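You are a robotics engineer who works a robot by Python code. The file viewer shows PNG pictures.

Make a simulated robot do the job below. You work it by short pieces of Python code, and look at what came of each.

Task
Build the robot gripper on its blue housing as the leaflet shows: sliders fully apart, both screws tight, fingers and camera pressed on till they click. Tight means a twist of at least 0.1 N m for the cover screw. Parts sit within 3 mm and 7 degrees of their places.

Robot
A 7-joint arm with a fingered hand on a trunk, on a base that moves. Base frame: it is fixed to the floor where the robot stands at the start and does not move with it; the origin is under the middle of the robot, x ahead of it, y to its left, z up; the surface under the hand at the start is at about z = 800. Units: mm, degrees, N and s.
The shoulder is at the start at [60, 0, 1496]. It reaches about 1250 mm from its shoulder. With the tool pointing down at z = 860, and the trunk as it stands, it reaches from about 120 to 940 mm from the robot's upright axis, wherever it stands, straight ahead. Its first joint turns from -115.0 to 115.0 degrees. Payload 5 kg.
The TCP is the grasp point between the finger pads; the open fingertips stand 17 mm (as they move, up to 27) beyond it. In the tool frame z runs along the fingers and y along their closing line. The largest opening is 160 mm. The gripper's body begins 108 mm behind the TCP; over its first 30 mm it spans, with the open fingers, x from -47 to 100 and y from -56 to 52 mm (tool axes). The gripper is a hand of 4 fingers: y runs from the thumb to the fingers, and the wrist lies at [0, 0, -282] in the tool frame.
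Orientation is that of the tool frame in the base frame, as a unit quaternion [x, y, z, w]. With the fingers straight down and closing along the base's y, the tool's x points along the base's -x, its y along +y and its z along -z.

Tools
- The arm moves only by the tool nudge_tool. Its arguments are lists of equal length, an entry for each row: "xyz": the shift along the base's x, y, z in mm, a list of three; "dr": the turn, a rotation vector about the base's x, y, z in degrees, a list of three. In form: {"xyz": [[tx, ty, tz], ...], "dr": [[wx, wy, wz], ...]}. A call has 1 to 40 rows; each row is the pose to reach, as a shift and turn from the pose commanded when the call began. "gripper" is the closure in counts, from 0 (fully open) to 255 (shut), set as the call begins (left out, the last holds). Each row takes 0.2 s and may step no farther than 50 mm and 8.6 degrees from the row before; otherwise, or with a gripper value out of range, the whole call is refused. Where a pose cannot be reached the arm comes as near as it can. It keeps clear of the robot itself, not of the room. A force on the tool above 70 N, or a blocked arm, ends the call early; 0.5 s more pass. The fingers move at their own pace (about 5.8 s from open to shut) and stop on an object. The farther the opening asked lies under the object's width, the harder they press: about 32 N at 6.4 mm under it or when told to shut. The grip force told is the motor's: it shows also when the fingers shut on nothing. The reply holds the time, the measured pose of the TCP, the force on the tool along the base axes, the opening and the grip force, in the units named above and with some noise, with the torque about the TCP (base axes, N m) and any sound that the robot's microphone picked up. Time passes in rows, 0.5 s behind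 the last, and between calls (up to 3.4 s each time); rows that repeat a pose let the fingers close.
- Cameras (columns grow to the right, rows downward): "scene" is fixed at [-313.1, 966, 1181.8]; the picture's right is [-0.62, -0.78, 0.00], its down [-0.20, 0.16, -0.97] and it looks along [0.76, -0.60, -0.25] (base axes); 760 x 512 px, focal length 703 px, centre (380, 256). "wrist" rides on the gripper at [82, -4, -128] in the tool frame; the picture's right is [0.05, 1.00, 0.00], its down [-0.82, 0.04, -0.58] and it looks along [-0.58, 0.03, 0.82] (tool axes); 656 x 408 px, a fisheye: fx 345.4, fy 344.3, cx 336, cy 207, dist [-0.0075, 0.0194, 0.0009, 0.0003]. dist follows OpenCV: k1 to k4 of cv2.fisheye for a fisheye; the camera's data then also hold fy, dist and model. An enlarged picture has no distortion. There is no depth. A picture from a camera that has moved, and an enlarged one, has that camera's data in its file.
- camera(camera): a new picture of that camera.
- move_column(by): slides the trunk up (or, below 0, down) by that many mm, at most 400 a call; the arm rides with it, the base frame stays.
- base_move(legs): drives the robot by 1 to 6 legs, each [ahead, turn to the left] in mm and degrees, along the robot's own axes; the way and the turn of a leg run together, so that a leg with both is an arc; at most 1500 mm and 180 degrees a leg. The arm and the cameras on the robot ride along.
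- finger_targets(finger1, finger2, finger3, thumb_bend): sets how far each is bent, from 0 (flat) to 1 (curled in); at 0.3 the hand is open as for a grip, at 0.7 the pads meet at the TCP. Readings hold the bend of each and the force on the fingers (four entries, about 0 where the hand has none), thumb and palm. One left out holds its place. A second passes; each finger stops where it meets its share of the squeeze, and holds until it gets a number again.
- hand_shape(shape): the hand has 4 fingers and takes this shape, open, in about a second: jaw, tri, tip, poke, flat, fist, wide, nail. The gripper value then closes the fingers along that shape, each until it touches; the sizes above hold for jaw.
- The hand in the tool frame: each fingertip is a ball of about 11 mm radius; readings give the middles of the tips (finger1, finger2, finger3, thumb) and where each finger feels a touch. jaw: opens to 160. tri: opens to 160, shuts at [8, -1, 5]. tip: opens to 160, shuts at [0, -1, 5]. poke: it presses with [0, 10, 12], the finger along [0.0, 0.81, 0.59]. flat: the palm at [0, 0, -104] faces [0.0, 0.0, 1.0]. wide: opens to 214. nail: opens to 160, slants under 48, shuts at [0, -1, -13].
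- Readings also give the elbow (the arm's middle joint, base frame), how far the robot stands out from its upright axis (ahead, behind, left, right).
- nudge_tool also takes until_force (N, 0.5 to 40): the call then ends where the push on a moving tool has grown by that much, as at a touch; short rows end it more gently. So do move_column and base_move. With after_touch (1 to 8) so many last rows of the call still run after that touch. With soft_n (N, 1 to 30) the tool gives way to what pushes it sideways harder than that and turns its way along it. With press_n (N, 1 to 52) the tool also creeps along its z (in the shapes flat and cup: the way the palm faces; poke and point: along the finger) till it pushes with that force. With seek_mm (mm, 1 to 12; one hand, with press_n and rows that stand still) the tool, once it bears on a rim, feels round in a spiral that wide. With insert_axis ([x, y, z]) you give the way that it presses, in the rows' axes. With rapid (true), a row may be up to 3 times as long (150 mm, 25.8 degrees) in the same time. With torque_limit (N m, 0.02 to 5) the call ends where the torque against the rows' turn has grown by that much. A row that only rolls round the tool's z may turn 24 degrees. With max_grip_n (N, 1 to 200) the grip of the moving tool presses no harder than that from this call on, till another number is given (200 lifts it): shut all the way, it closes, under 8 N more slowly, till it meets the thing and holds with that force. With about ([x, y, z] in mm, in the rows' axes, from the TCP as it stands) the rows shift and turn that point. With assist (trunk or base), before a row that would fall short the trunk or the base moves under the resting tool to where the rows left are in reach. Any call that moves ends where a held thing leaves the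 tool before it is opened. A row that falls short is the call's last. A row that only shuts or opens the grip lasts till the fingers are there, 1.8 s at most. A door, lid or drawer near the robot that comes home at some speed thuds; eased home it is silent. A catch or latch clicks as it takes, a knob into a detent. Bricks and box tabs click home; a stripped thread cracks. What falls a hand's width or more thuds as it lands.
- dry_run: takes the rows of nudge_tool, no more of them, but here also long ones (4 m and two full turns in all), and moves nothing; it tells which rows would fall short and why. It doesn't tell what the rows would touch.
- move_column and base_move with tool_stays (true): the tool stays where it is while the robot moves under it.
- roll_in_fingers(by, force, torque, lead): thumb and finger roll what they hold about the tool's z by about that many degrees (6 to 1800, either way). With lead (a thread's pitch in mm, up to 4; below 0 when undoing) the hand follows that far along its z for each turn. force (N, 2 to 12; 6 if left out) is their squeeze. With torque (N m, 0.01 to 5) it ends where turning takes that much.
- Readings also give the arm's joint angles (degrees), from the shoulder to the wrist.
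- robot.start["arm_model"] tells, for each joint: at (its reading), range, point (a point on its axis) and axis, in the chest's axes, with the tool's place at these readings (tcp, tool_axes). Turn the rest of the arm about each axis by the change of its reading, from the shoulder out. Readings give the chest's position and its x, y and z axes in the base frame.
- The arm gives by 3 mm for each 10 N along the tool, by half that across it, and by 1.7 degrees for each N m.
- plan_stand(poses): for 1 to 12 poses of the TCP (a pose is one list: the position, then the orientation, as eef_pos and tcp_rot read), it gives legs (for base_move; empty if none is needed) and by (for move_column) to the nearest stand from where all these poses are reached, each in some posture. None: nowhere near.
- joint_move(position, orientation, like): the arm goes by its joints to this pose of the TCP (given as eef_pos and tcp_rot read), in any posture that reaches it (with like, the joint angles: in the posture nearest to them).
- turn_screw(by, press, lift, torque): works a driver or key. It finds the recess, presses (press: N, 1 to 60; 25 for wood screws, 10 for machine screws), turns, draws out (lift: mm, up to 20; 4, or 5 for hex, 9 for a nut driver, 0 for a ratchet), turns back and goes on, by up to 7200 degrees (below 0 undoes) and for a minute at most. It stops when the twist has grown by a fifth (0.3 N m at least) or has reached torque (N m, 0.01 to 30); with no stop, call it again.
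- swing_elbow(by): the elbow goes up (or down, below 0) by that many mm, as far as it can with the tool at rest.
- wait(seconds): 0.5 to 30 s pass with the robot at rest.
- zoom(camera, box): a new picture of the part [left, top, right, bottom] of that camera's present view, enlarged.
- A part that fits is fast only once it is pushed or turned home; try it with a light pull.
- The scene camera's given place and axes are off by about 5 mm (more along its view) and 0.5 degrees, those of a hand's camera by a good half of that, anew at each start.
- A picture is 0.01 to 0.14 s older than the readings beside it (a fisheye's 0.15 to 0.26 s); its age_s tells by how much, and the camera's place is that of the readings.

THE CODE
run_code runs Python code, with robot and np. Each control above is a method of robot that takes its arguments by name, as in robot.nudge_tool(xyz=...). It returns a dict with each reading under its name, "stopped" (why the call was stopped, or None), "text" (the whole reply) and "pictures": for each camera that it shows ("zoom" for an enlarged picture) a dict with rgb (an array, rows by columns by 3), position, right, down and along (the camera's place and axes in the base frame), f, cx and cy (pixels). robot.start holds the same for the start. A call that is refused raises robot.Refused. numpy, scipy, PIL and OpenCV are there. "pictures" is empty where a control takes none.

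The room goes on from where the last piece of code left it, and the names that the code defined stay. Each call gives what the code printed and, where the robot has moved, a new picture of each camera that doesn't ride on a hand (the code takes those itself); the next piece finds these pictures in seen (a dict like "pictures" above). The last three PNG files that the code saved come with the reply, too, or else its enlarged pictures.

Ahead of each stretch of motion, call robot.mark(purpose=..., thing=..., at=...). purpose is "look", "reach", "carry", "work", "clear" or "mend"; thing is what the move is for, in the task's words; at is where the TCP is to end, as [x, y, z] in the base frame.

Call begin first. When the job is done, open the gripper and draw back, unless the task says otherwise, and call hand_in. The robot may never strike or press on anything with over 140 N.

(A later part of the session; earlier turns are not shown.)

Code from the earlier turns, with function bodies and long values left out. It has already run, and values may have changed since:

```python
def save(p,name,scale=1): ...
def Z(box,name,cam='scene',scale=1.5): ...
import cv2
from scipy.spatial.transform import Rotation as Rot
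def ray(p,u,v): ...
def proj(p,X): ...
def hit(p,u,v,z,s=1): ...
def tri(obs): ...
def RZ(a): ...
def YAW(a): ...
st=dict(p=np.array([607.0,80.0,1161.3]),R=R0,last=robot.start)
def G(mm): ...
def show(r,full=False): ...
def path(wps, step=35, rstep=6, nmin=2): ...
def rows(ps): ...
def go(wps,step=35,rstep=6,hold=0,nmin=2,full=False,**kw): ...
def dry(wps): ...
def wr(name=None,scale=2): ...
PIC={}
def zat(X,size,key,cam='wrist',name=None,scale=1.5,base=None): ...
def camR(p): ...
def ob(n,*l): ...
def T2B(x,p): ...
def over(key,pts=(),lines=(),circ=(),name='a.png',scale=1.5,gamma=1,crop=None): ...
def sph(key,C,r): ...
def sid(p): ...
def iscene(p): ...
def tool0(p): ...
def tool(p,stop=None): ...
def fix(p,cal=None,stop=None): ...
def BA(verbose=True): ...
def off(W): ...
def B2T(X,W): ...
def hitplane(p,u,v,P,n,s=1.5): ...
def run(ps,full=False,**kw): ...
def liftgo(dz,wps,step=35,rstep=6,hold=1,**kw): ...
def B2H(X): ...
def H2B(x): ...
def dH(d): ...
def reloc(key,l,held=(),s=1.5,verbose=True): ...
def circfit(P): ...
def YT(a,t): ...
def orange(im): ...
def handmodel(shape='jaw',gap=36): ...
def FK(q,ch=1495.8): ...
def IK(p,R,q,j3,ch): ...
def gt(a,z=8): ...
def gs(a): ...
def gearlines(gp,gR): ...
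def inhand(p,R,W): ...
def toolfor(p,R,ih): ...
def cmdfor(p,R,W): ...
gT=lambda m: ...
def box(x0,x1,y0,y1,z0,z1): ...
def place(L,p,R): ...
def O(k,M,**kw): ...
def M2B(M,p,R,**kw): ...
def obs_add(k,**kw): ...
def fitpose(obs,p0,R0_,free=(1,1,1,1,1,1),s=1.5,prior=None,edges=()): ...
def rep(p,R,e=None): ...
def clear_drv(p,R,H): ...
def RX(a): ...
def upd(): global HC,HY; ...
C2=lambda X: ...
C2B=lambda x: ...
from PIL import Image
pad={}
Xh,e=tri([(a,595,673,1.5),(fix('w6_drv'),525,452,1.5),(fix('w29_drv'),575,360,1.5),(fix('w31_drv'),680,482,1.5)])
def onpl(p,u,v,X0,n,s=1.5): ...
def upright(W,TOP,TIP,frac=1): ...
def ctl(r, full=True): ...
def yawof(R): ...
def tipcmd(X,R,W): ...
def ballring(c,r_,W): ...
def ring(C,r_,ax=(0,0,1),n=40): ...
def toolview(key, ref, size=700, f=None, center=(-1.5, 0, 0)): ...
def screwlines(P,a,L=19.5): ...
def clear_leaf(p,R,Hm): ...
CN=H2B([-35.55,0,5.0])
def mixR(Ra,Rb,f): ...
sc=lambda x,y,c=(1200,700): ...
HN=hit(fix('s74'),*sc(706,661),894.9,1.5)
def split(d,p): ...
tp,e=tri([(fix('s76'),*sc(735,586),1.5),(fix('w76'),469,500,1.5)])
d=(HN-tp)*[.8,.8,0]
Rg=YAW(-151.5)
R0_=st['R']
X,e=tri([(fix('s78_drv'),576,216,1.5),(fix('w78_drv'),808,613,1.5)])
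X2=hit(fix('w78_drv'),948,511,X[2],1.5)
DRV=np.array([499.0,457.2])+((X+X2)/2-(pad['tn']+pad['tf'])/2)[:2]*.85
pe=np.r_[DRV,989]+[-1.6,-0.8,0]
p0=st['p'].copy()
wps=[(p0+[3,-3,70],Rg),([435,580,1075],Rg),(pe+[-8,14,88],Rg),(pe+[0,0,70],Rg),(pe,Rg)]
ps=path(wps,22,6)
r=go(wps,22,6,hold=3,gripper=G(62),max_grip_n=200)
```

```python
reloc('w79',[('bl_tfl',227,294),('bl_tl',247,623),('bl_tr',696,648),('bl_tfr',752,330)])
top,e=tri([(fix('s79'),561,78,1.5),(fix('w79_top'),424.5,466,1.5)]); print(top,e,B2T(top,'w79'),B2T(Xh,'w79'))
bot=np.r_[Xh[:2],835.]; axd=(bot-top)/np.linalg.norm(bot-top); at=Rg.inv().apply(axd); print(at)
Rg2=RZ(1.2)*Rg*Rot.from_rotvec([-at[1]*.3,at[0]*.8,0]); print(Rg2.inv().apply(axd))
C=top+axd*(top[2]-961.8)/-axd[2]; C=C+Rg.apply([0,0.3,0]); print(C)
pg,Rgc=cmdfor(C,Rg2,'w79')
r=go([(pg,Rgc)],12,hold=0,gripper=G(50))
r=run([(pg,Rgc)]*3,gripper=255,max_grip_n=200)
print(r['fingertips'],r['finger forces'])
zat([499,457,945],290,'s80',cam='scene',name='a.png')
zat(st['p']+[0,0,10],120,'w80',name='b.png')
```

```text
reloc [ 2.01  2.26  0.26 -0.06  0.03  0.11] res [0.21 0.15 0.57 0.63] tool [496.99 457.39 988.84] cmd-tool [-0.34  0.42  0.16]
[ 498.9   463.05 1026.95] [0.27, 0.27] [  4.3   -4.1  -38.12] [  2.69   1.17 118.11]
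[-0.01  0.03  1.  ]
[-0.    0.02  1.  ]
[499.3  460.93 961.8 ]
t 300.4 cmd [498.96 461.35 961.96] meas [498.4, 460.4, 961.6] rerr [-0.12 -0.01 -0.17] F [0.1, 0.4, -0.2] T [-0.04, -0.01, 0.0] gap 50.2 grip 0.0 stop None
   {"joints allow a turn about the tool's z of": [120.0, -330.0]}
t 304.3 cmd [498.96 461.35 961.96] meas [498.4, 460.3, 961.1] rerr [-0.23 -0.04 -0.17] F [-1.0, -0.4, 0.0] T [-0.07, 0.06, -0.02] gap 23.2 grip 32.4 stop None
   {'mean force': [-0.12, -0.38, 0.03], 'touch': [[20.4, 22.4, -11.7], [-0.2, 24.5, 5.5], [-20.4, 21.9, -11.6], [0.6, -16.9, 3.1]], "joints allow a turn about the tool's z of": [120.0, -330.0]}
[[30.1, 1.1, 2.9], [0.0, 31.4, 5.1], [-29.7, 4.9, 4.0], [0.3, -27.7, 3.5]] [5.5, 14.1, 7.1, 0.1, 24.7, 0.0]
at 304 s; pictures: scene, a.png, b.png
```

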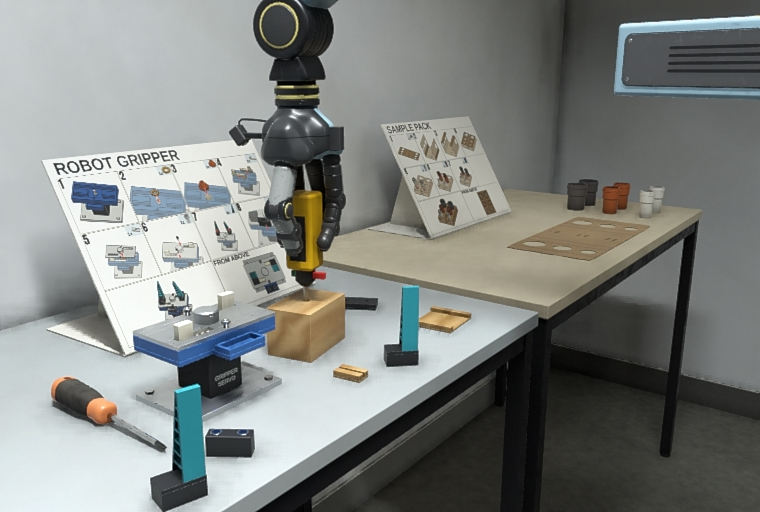

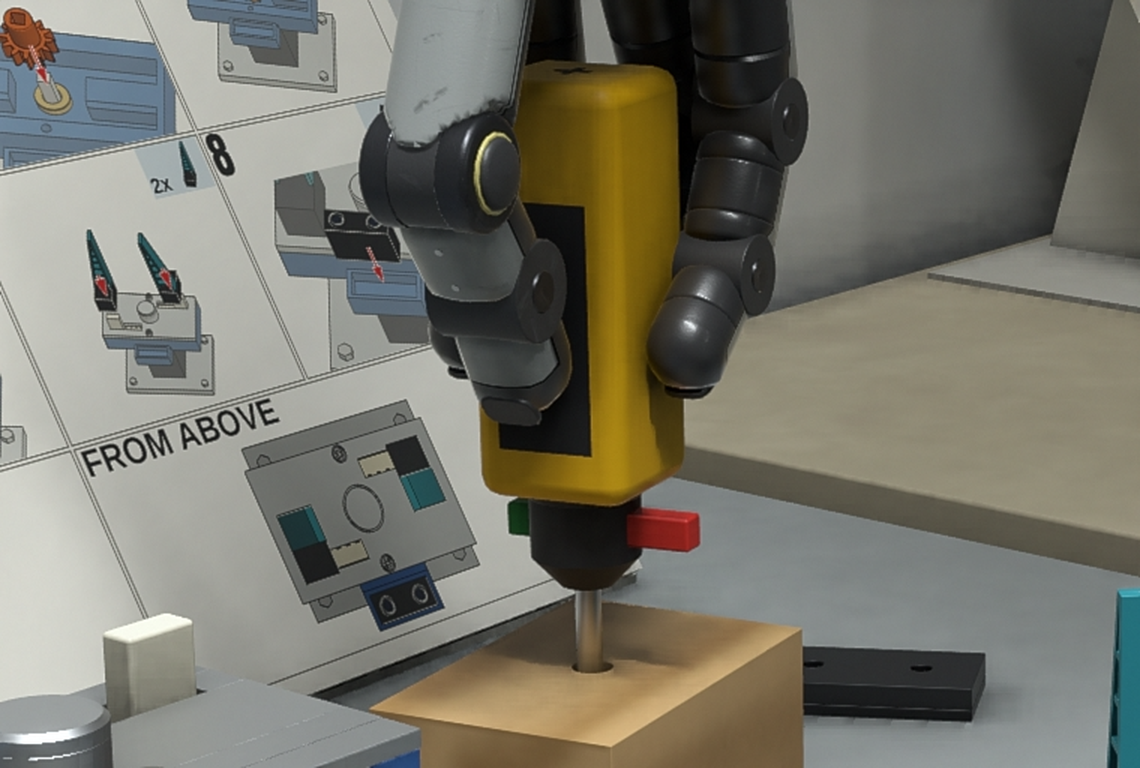

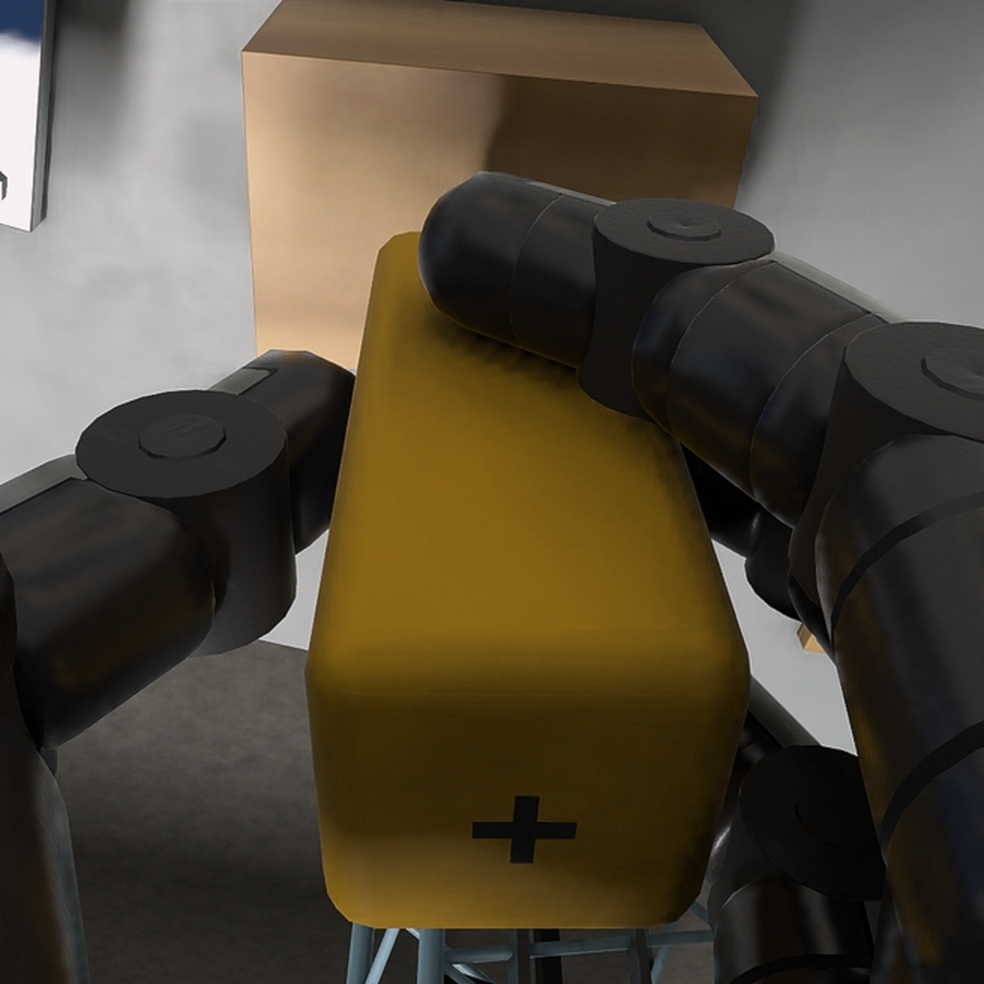

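```python
top,e=tri([(fix('s80'),573,71,1.5),(fix('w80'),524,830,1.5)]); TOP=B2T(top,'w80'); hb=B2T(Xh+[0.2,0.6,0],'w80'); print(TOP,e,hb)
TIP=TOP+(hb-TOP)/np.linalg.norm(hb-TOP)*220.2; print(TIP)
W='w80'; Ru=upright(W,TOP,TIP); Rv=RZ(-122-yawof(Ru))*Ru
SF=np.array([480.5,643.9,904.3])
pe,Re=tipcmd(SF+[0,0,13],Rv,W); p0=st['p'].copy(); R0_=st['R']
robot.mark(purpose='carry',thing='electric screwdriver to the far screw',at=[float(x) for x in np.round(pe)])
pre=[(p0+[0,-1.2*min(1,z/30),z],R0_) for z in (4,12,24,40,58,78)]
st['p']=pre[-1][0]; ps=path([(p0+[0,15,115],mixR(R0_,Re,.1)),(p0*.5+pe*.5+[0,0,72],mixR(R0_,Re,.55)),(pe+[0,-8,18],Re),(pe,Re)],30,6); st['p']=p0
r=run(pre+ps+[ps[-1]]*3)
zat(SF+[0,0,10],100,'s81',cam='scene',name='a.png')
zat(SF,60,'w81_tip',name='b.png')
zat(st['p']+[0,0,10],120,'w81')
zat(st['p']+[0,0,10],200,'s81_top',cam='scene')
Image.fromarray(np.vstack([cv2.resize(PIC['s81_top']['rgb'],None,fx=1.5,fy=1.5)[:300,:984],cv2.resize(PIC['w81']['rgb'],None,fx=1.5,fy=1.5)[300:]])).save('c.png')
```

```text
[ -0.31   5.63 -66.27] [0.01, 0.01] [ 0.25  2.4  90.91]
[  0.48   1.11 153.88]
t 308.0 cmd [ 476.97  646.08 1071.48] meas [477.3, 645.8, 1072.2] rerr [ 0.07 -0.17 -0.11] F [0.5, -0.2, -3.8] T [0.02, 0.0, -0.02] gap 23.1 grip 32.3 stop None
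   {'mean force': [0.13, -0.2, -3.52], 'touch': [[21.3, 22.2, -10.6], [0.0, 25.5, 6.1], [-21.0, 23.1, -10.9], [0.3, -17.6, 3.4]], "joints allow a turn about the tool's z of": [120.0, -300.0]}
at 308 s; pictures: scene, a.png, b.png, c.png
```

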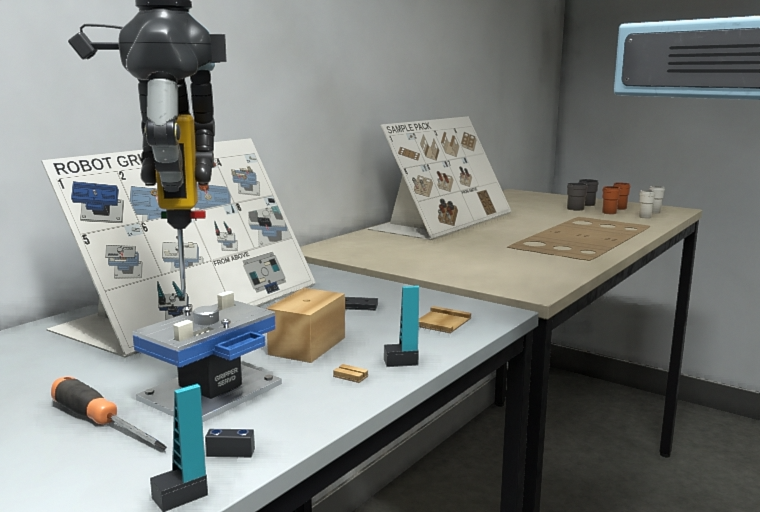

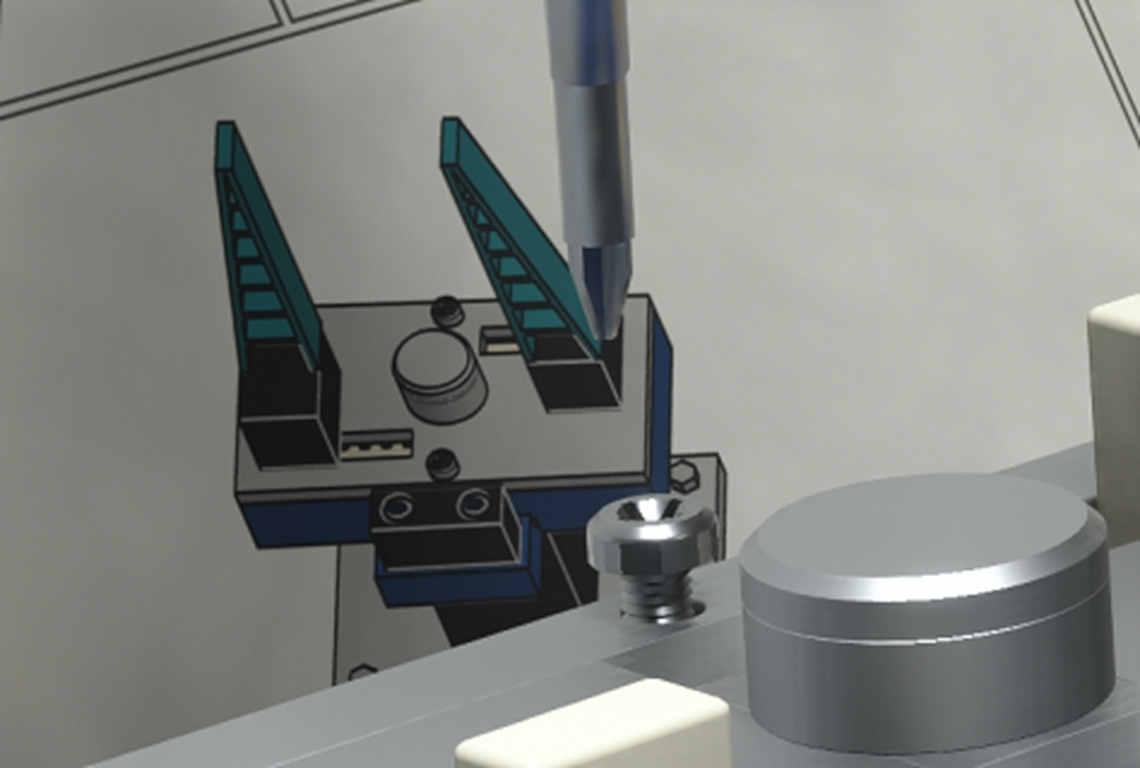

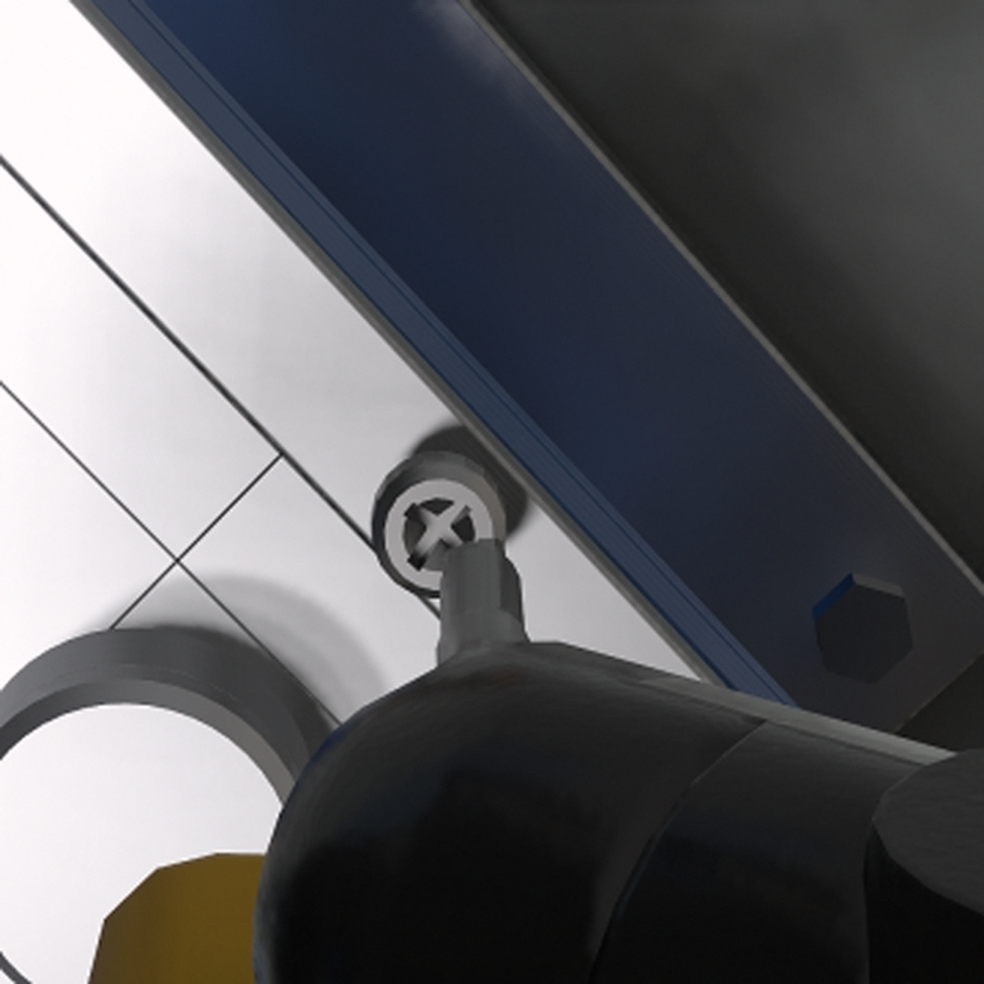

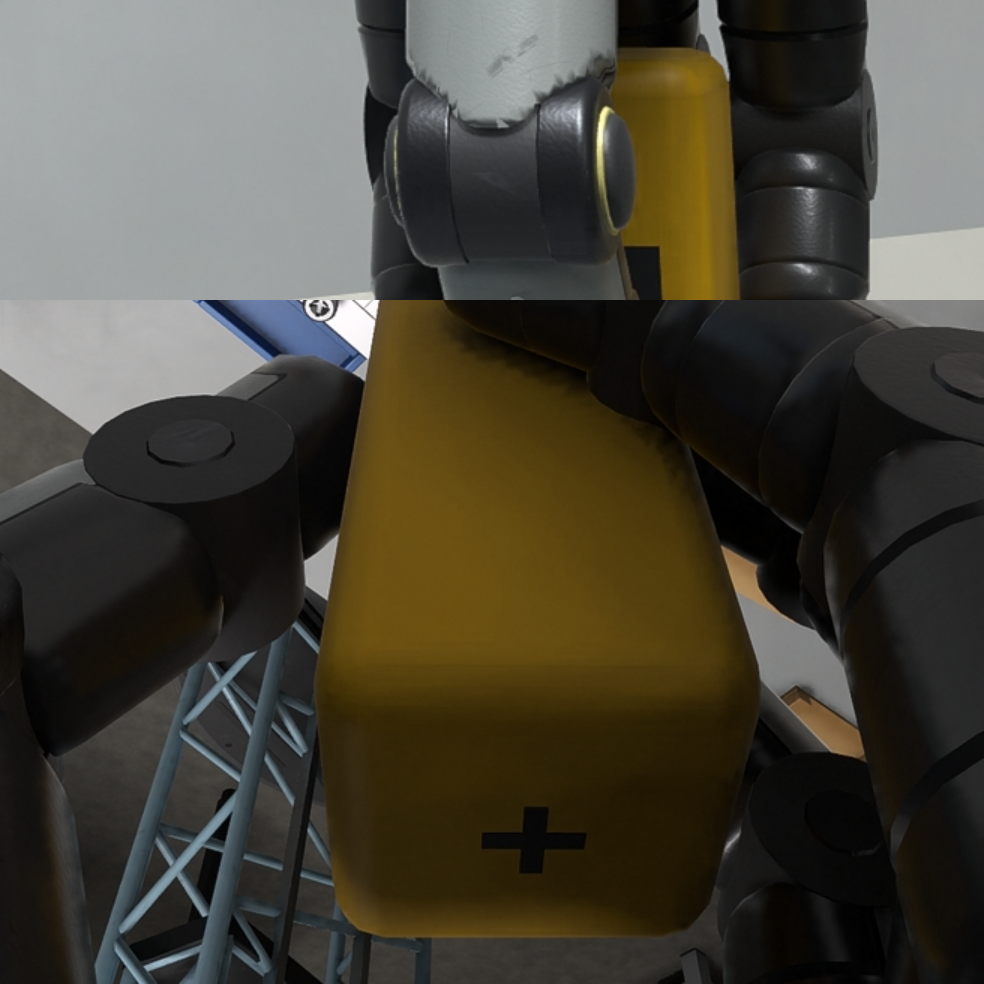

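```python
SF=hit(fix('s81'),651,510,904.1,1.5); print(SF,B2H(SF))
reloc('w81_tip',[(SF,438,534)])
tip,e=tri([(fix('s81'),607,336,1.5),(fix('w81_tip'),478,551,1.5)]); TIP=B2T(tip,'w81_tip'); print('tip',tip,e,TIP,SF-tip)
t,R=tool('w81'); o,d=ray(fix('w81'),534/1.5,841/1.5); ot=R.inv().apply(o-t); dt=R.inv().apply(d); TOP=ot+dt*(-66.2-ot[2])/dt[2]; print(TOP,np.linalg.norm(TOP-TIP))
W='w81'; Ru=upright(W,TOP,TIP); print((Ru*R.inv()).as_rotvec(degrees=True))
pe,Re=tipcmd(SF*.7+np.r_[H2B([35.55,0,0])[:2],904.1]*.3+[0,0,4],Ru,W)
r=go([(pe,Re)],8,hold=3)
zat(SF+[0,0,10],100,'s82',cam='scene',name='a.png')
zat(SF,60,'w82_tip',name='b.png')
```

```text
[479.66 644.31 904.1 ] [34.8   0.52 14.19]
reloc [ 1.51 -0.06 -0.18 -0.   -0.04  0.  ] res [0.03] tool [ 479.07  645.65 1071.62] cmd-tool [-2.09  0.44 -0.15]
tip [483.6  645.48 919.03] [0.04, 0.04] [  1.43   0.58 152.66] [ -3.95  -1.17 -14.93]
[ -0.99   5.87 -66.2 ] 218.9338057469207
[-0.87  0.39  0.  ]
t 309.3 cmd [ 474.33  647.13 1060.56] meas [474.5, 645.9, 1062.6] rerr [ 0.08  0.27 -0.13] F [0.3, -0.9, -3.3] T [0.04, 0.05, -0.03] gap 22.3 grip 31.5 stop None
   {'mean force': [-0.17, -0.14, -3.39], 'touch': [[20.6, 22.0, -11.1], [-0.1, 25.7, 5.5], [-20.6, 23.9, -11.4], [-0.1, -16.9, 2.0]], "joints allow a turn about the tool's z of": [120.0, -300.0]}
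at 309 s; pictures: scene, a.png, b.png
```

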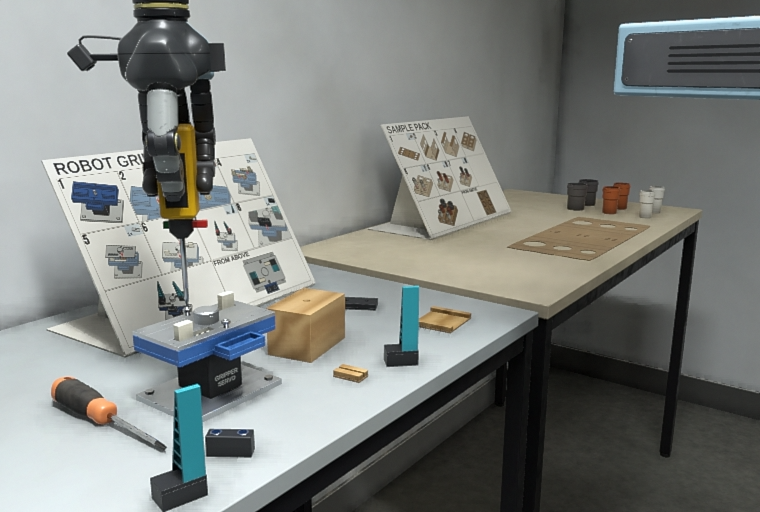

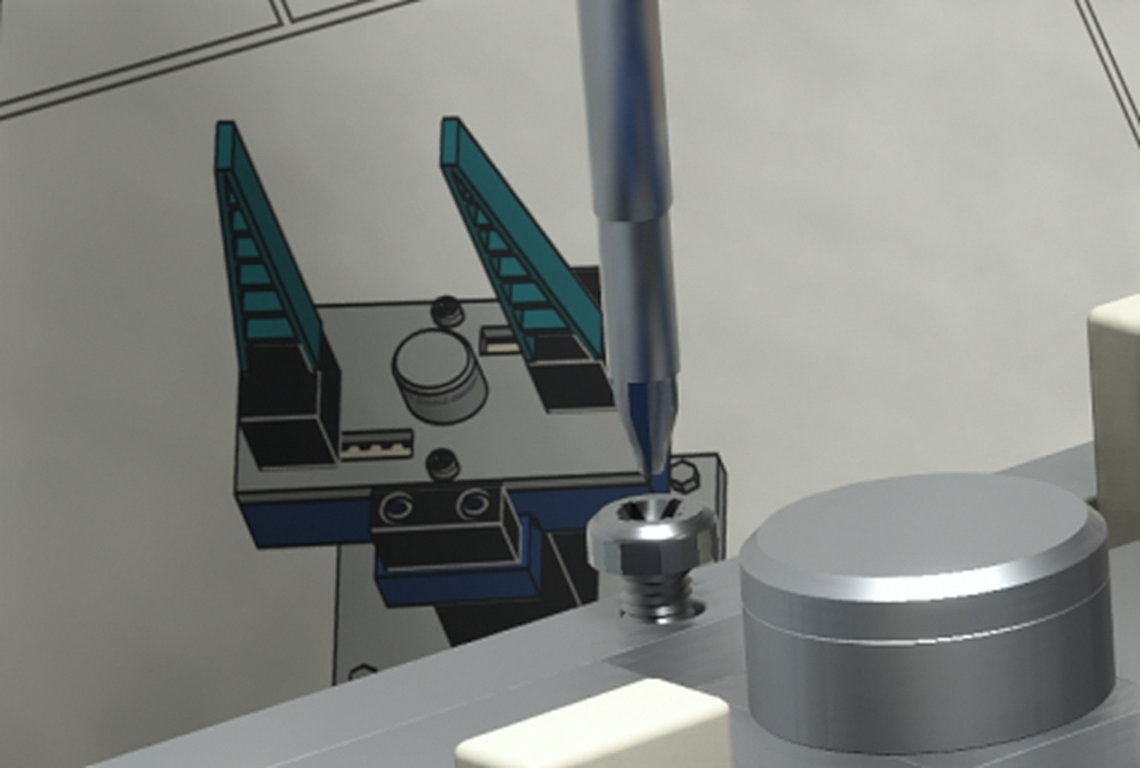

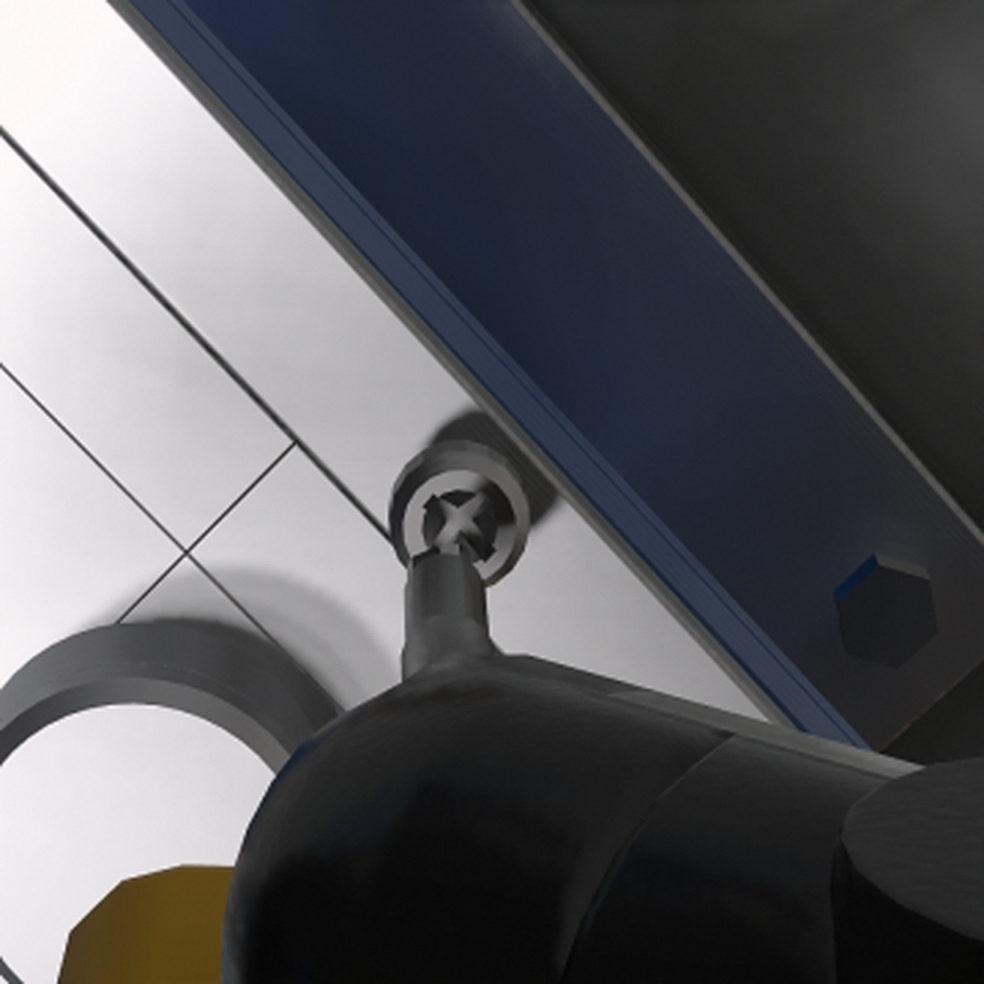

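```python
reloc('w82_tip',[(SF,460,526)])
tip,e=tri([(fix('s82'),653,473,1.5),(fix('w82_tip'),447,553,1.5)]); print('tip',tip,e,B2T(tip,'w82_tip'),SF-tip)
d=(SF-tip)*[.6,.6,0]
robot.mark(purpose='work',thing='tighten the far cover screw',at=[475,647,1050])
r=run([(st['p']+d,st['R'])])
r=ctl(robot.turn_screw(by=3600,press=12,lift=4))
zat(SF+[0,0,10],100,'s83',cam='scene',name='a.png')
zat(SF,60,'w83_tip',name='b.png')
```

```text
reloc [ 0.23 -0.52  0.11 -0.01 -0.01 -0.  ] res [0.01] tool [ 475.16  646.51 1061.6 ] cmd-tool [-0.83  0.62 -1.04]
tip [478.36 644.23 907.85] [0.19, 0.19] [  2.17   0.75 153.78] [ 1.3   0.08 -3.75]
t 309.8 cmd [ 475.11  647.18 1060.56] meas [474.3, 646.1, 1062.8] rerr [ 0.08  0.27 -0.13] F [0.8, 0.1, -3.4] T [0.02, -0.01, -0.02] gap 22.3 grip 31.8 stop None
   {'touch': [[21.0, 22.1, -10.8], [0.6, 24.7, 5.7], [-21.6, 23.4, -11.5], [-0.2, -17.4, 2.5]], "joints allow a turn about the tool's z of": [120.0, -300.0]}
t 331.4 cmd [ 475.6  647.8 1049.1] meas [475.6, 647.8, 1049.1] rerr [0. 0. 0.] F [1.1, -0.6, -4.5] T [-0.04, -0.01, 0.26] gap 22.8 grip 31.5 stop the twist has grown
   {'touch': [[21.1, 22.0, -16.0], [0.0, 26.4, 5.3], [-20.8, 24.7, -11.9], [-0.4, -16.0, 2.2]], 'heard': 'click', 'turned': 0.0}
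time: 331.4
eef_pos: [475.6, 647.8, 1049.1]
tcp_rot: [0.865, 0.501, -0.008, 0.016]
wrist_force: [1.1, -0.6, -4.5]
torque: [-0.04, -0.01, 0.26]
finger_gap: 22.8
grasp_force: 31.5
shape: jaw
bend: [0.75, 0.58, 0.73, 0.62]
finger forces: [9.3, 13.7, 8.8, 0.0, 23.9, 0.0]
fingertips: [[29.7, -1.7, 0.5], [-0.2, 34.2, 6.6], [-30.2, 2.9, 3.2], [0.0, -24.7, 2.0]]
touch: [[21.1, 22.0, -16.0], [0.0, 26.4, 5.3], [-20.8, 24.7, -11.9], [-0.4, -16.0, 2.2]]
joint angles: [-63.6, 52.0, -9.3, 82.7, 8.3, 47.7, 81.8]
elbow: [250.6, 371.9, 1618.2]
trunk travel left (down, up): [-701.0, 289.0]
robot x, y, heading: [0.7, -1.3, -0.1]
stands out: [551.0, 310.0, 754.0, 350.0]
chest position: [0.3, 1.8, 1345.9]
chest axes: [[1.0, 0.0, -0.0002], [0.0, 1.0, -0.0006], [0.0002, 0.0006, 1.0]]
heard: click
turned: 0.0
stopped: the twist has grown
at 331 s; pictures: scene, a.png, b.png
```

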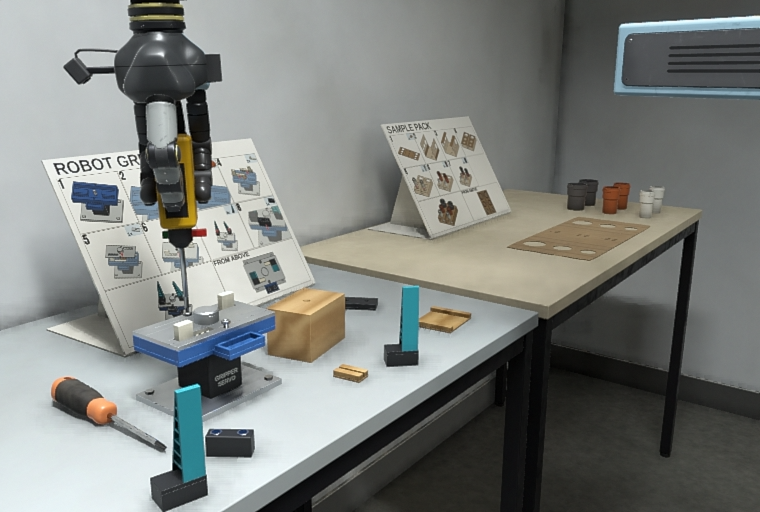

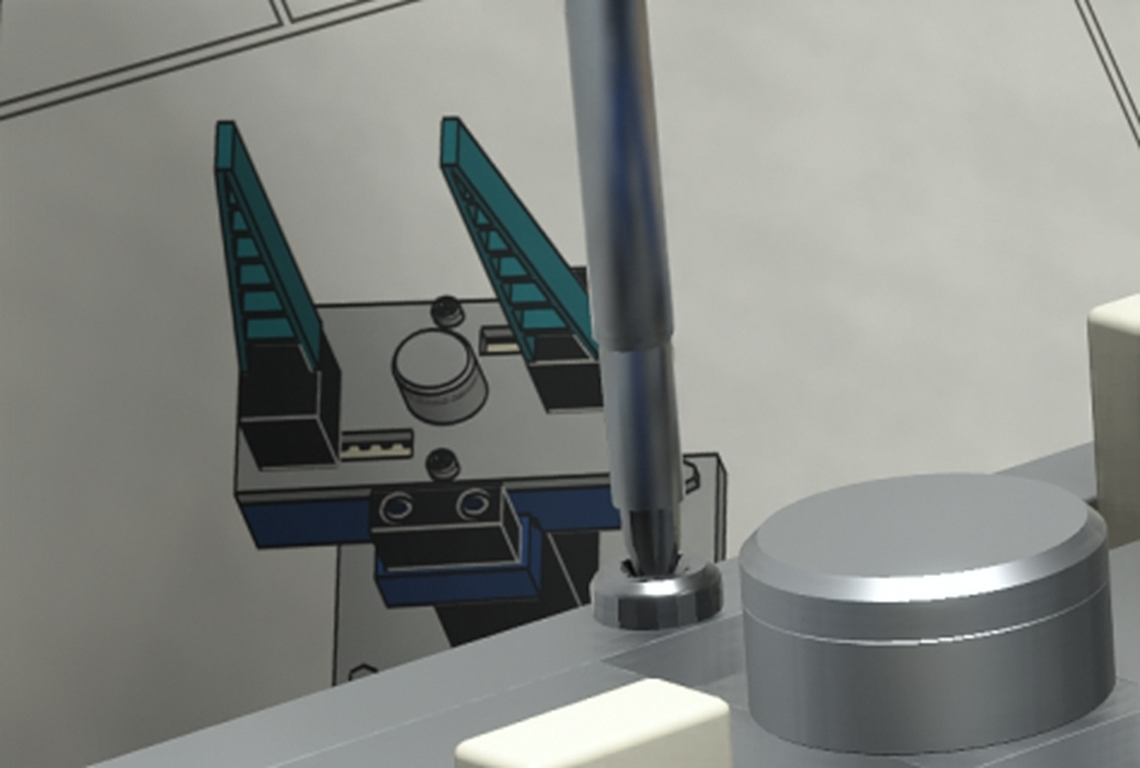

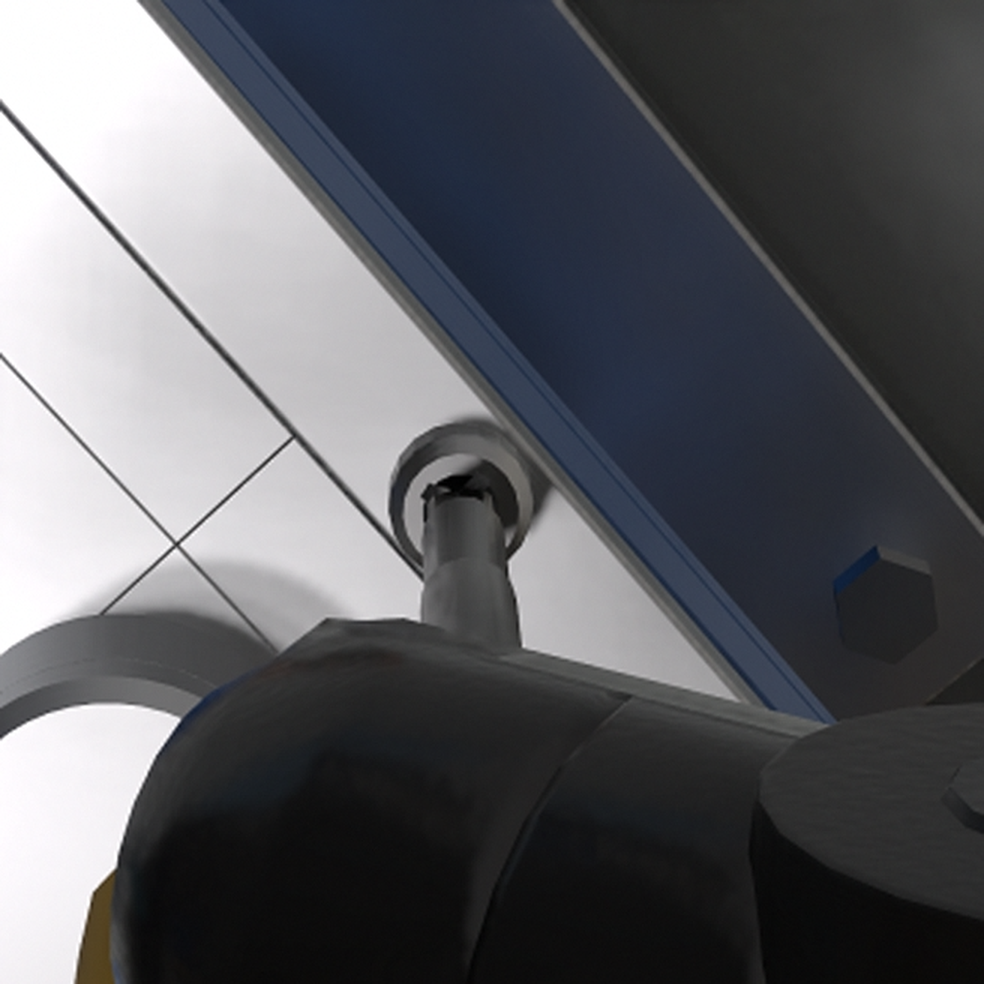

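```python
p0=st['p'].copy(); d=H2B([-71.1,0,0])-H2B([0,0,0]); R0_=st['R']
robot.mark(purpose='reach',thing='near cover screw',at=[float(x) for x in np.round(p0+d+[0,0,13])])
r=liftgo([2,6,14],[(p0+d*.15+[0,0,26],R0_),(p0+d*.85+[0,0,26],R0_),(p0+d+[0,0,19],R0_)],step=22,hold=3)
SN=H2B([-35.55,0,14.2])
zat(SN+[0,0,10],100,'s84',cam='scene',name='a.png')
zat(SN,60,'w84_tip',name='b.png')
zat(st['p']+[0,0,10],120,'w84',name='c.png')
```

```text
t 333.9 cmd [ 406.95  629.28 1068.1 ] meas [406.7, 630.1, 1068.4] rerr [ 0.04  0.15 -0.42] F [-0.2, 0.8, -2.5] T [0.01, -0.02, 0.01] gap 21.7 grip 32.2 stop None
   {'mean force': [0.11, 0.37, -3.11], 'touch': [[21.1, 21.7, -15.0], [-0.5, 26.9, 5.9], [-21.3, 24.1, -14.2], [-0.2, -14.8, 3.3]], "joints allow a turn about the tool's z of": [120.0, -310.0]}
at 334 s; pictures: scene, a.png, b.png, c.png
```

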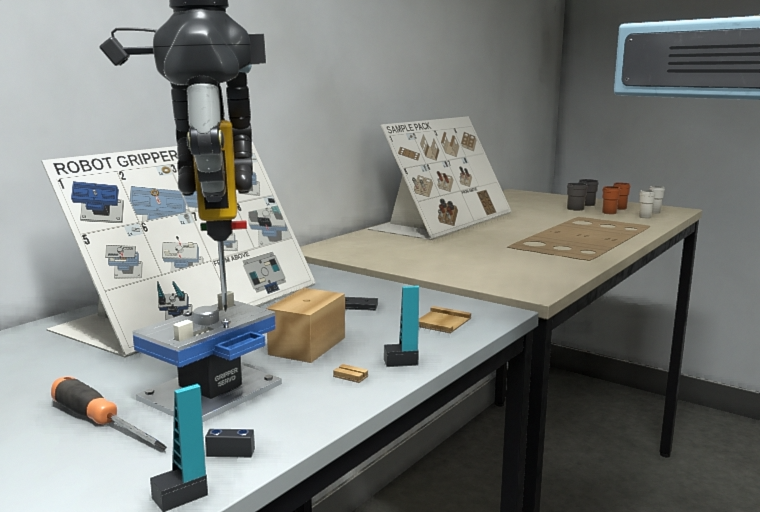

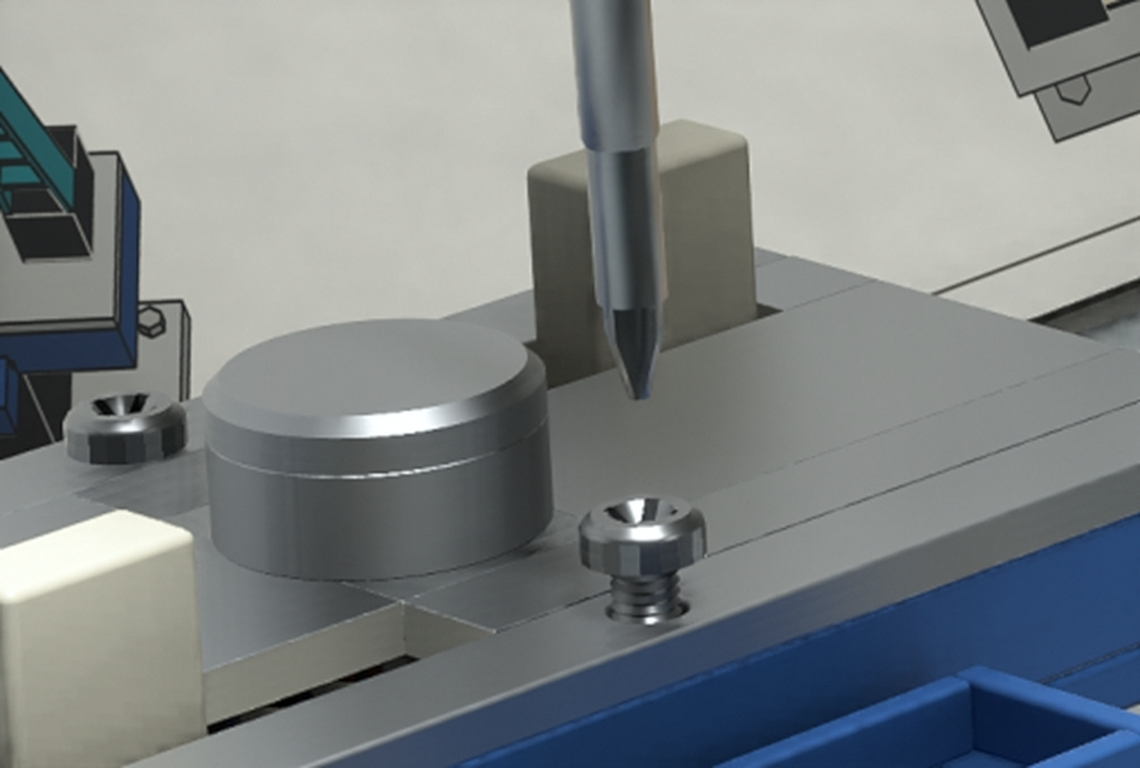

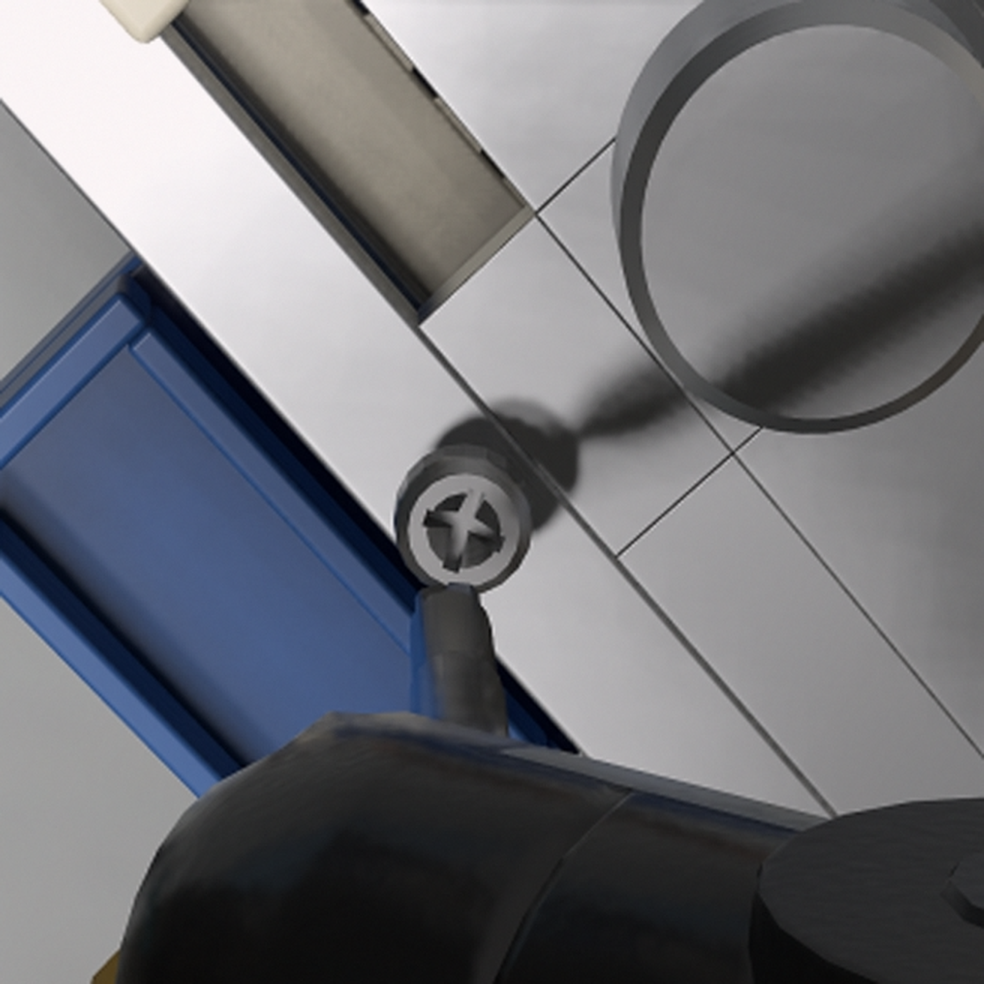

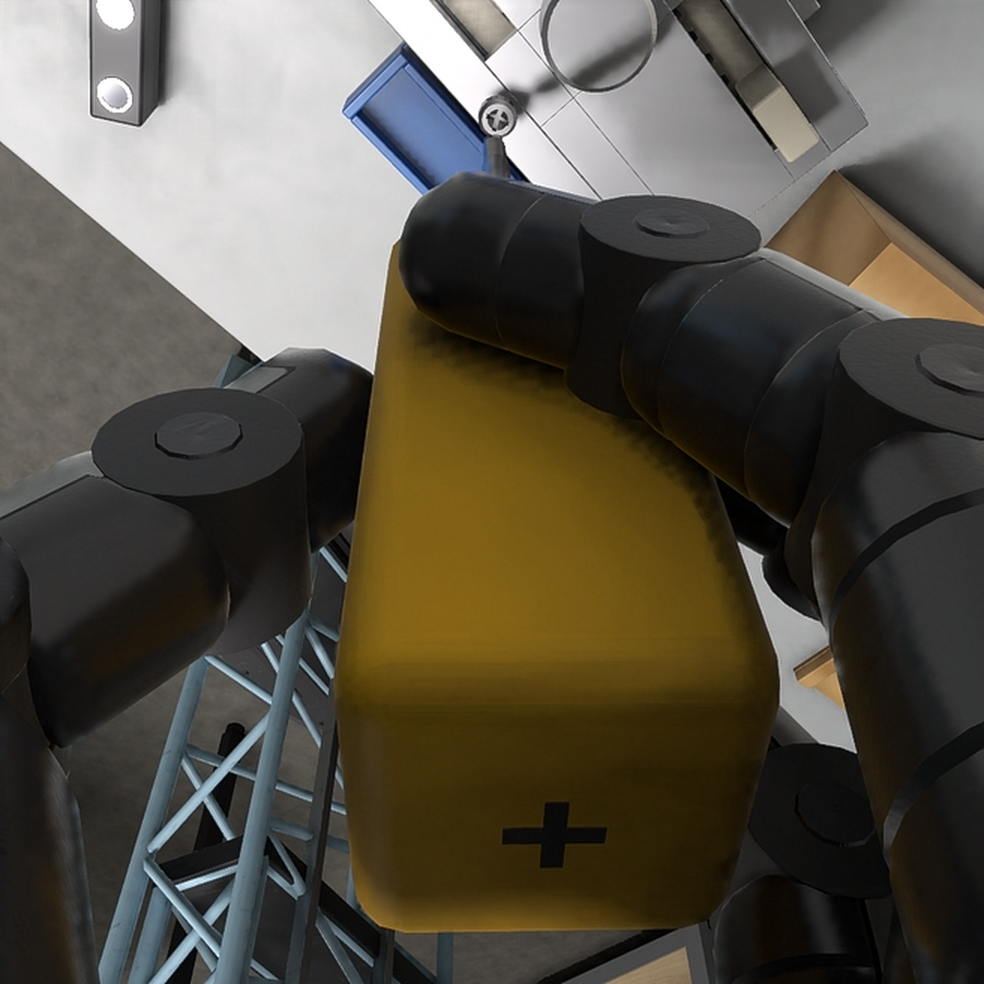

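```python
SN=hit(fix('s84'),641,510.5,904.1,1.5); print(SN,B2H(SN))
reloc('w84_tip',[(SN,463,530)])
tip,e=tri([(fix('s84'),639,399,1.5),(fix('w84_tip'),450,592,1.5)]); TIP=B2T(tip,'w84_tip'); print('tip',tip,e,TIP,SN-tip)
t,R=tool('w84'); o,d=ray(fix('w84'),554/1.5,835/1.5); ot=R.inv().apply(o-t); dt=R.inv().apply(d); TOP=ot+dt*(-66.2-ot[2])/dt[2]; print(TOP,np.linalg.norm(TOP-TIP),R.apply(TIP-TOP))
d=(SN+[0,0,4]-tip)*[.8,.8,1]
if np.linalg.norm(d[:2])<2.5:
    robot.mark(purpose='work',thing='tighten the near cover screw',at=[407,629,1049])
    r=run([(st['p']+d*.6,st['R']),(st['p']+d,st['R'])])
    r=ctl(robot.turn_screw(by=3600,press=12,lift=4))
    zat(SN+[0,0,10],100,'s85',cam='scene',name='a.png')
    zat(SN,60,'w85_tip',name='b.png')
```

```text
[411.13 625.94 904.1 ] [-36.15   0.62  14.19]
reloc [-0.36  0.04  0.03  0.    0.01 -0.  ] res [0.01] tool [ 407.18  629.39 1067.9 ] cmd-tool [-0.23 -0.11  0.2 ]
tip [409.67 625.75 914.96] [0.45, 0.45] [  2.95   0.92 152.97] [  1.46   0.19 -10.86]
[ -1.12   8.02 -66.2 ] 219.32166432964624 [  -3.79   -1.13 -219.29]
t 334.7 cmd [ 408.12  629.43 1061.24] meas [408.7, 629.7, 1062.0] rerr [ 0.04  0.15 -0.42] F [-0.3, -0.1, -2.7] T [0.0, 0.02, 0.02] gap 21.7 grip 32.3 stop None
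   {'touch': [[21.1, 21.5, -14.3], [0.2, 26.6, 6.3], [-20.3, 24.7, -12.7], [-0.4, -14.7, 3.0]], "joints allow a turn about the tool's z of": [120.0, -310.0]}
t 357.7 cmd [ 409.5  629.2 1049.5] meas [409.5, 629.2, 1049.5] rerr [0. 0. 0.] F [0.0, -1.1, -5.6] T [-0.02, 0.02, 0.24] gap 20.5 grip 31.9 stop the twist has grown
   {'touch': [[21.6, 21.9, -15.4], [-0.3, 26.4, 6.7], [-20.9, 23.8, -13.6], [-0.6, -14.6, 2.8]], 'heard': 'click', 'turned': 0.0}
time: 357.7
eef_pos: [409.5, 629.2, 1049.5]
tcp_rot: [0.856, 0.516, -0.014, 0.018]
wrist_force: [0.0, -1.1, -5.6]
torque: [-0.02, 0.02, 0.24]
finger_gap: 20.5
grasp_force: 31.9
shape: jaw
bend: [0.75, 0.58, 0.73, 0.62]
finger forces: [9.9, 13.5, 9.6, 0.0, 25.0, 0.0]
fingertips: [[30.0, -2.4, 1.8], [-0.2, 34.1, 7.2], [-29.5, 1.9, 3.5], [0.0, -24.7, 2.0]]
touch: [[21.6, 21.9, -15.4], [-0.3, 26.4, 6.7], [-20.9, 23.8, -13.6], [-0.6, -14.6, 2.8]]
joint angles: [-67.3, 47.8, -8.7, 91.7, 8.0, 43.5, 83.2]
elbow: [218.6, 365.5, 1650.6]
trunk travel left (down, up): [-701.0, 289.0]
robot x, y, heading: [0.7, -1.3, -0.1]
stands out: [485.0, 310.0, 737.0, 350.0]
chest position: [0.2, 1.8, 1345.9]
chest axes: [[1.0, 0.0, -0.0002], [0.0, 1.0, -0.0006], [0.0002, 0.0006, 1.0]]
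heard: click
turned: 0.0
stopped: the twist has grown
at 358 s; pictures: scene, a.png, b.png
```

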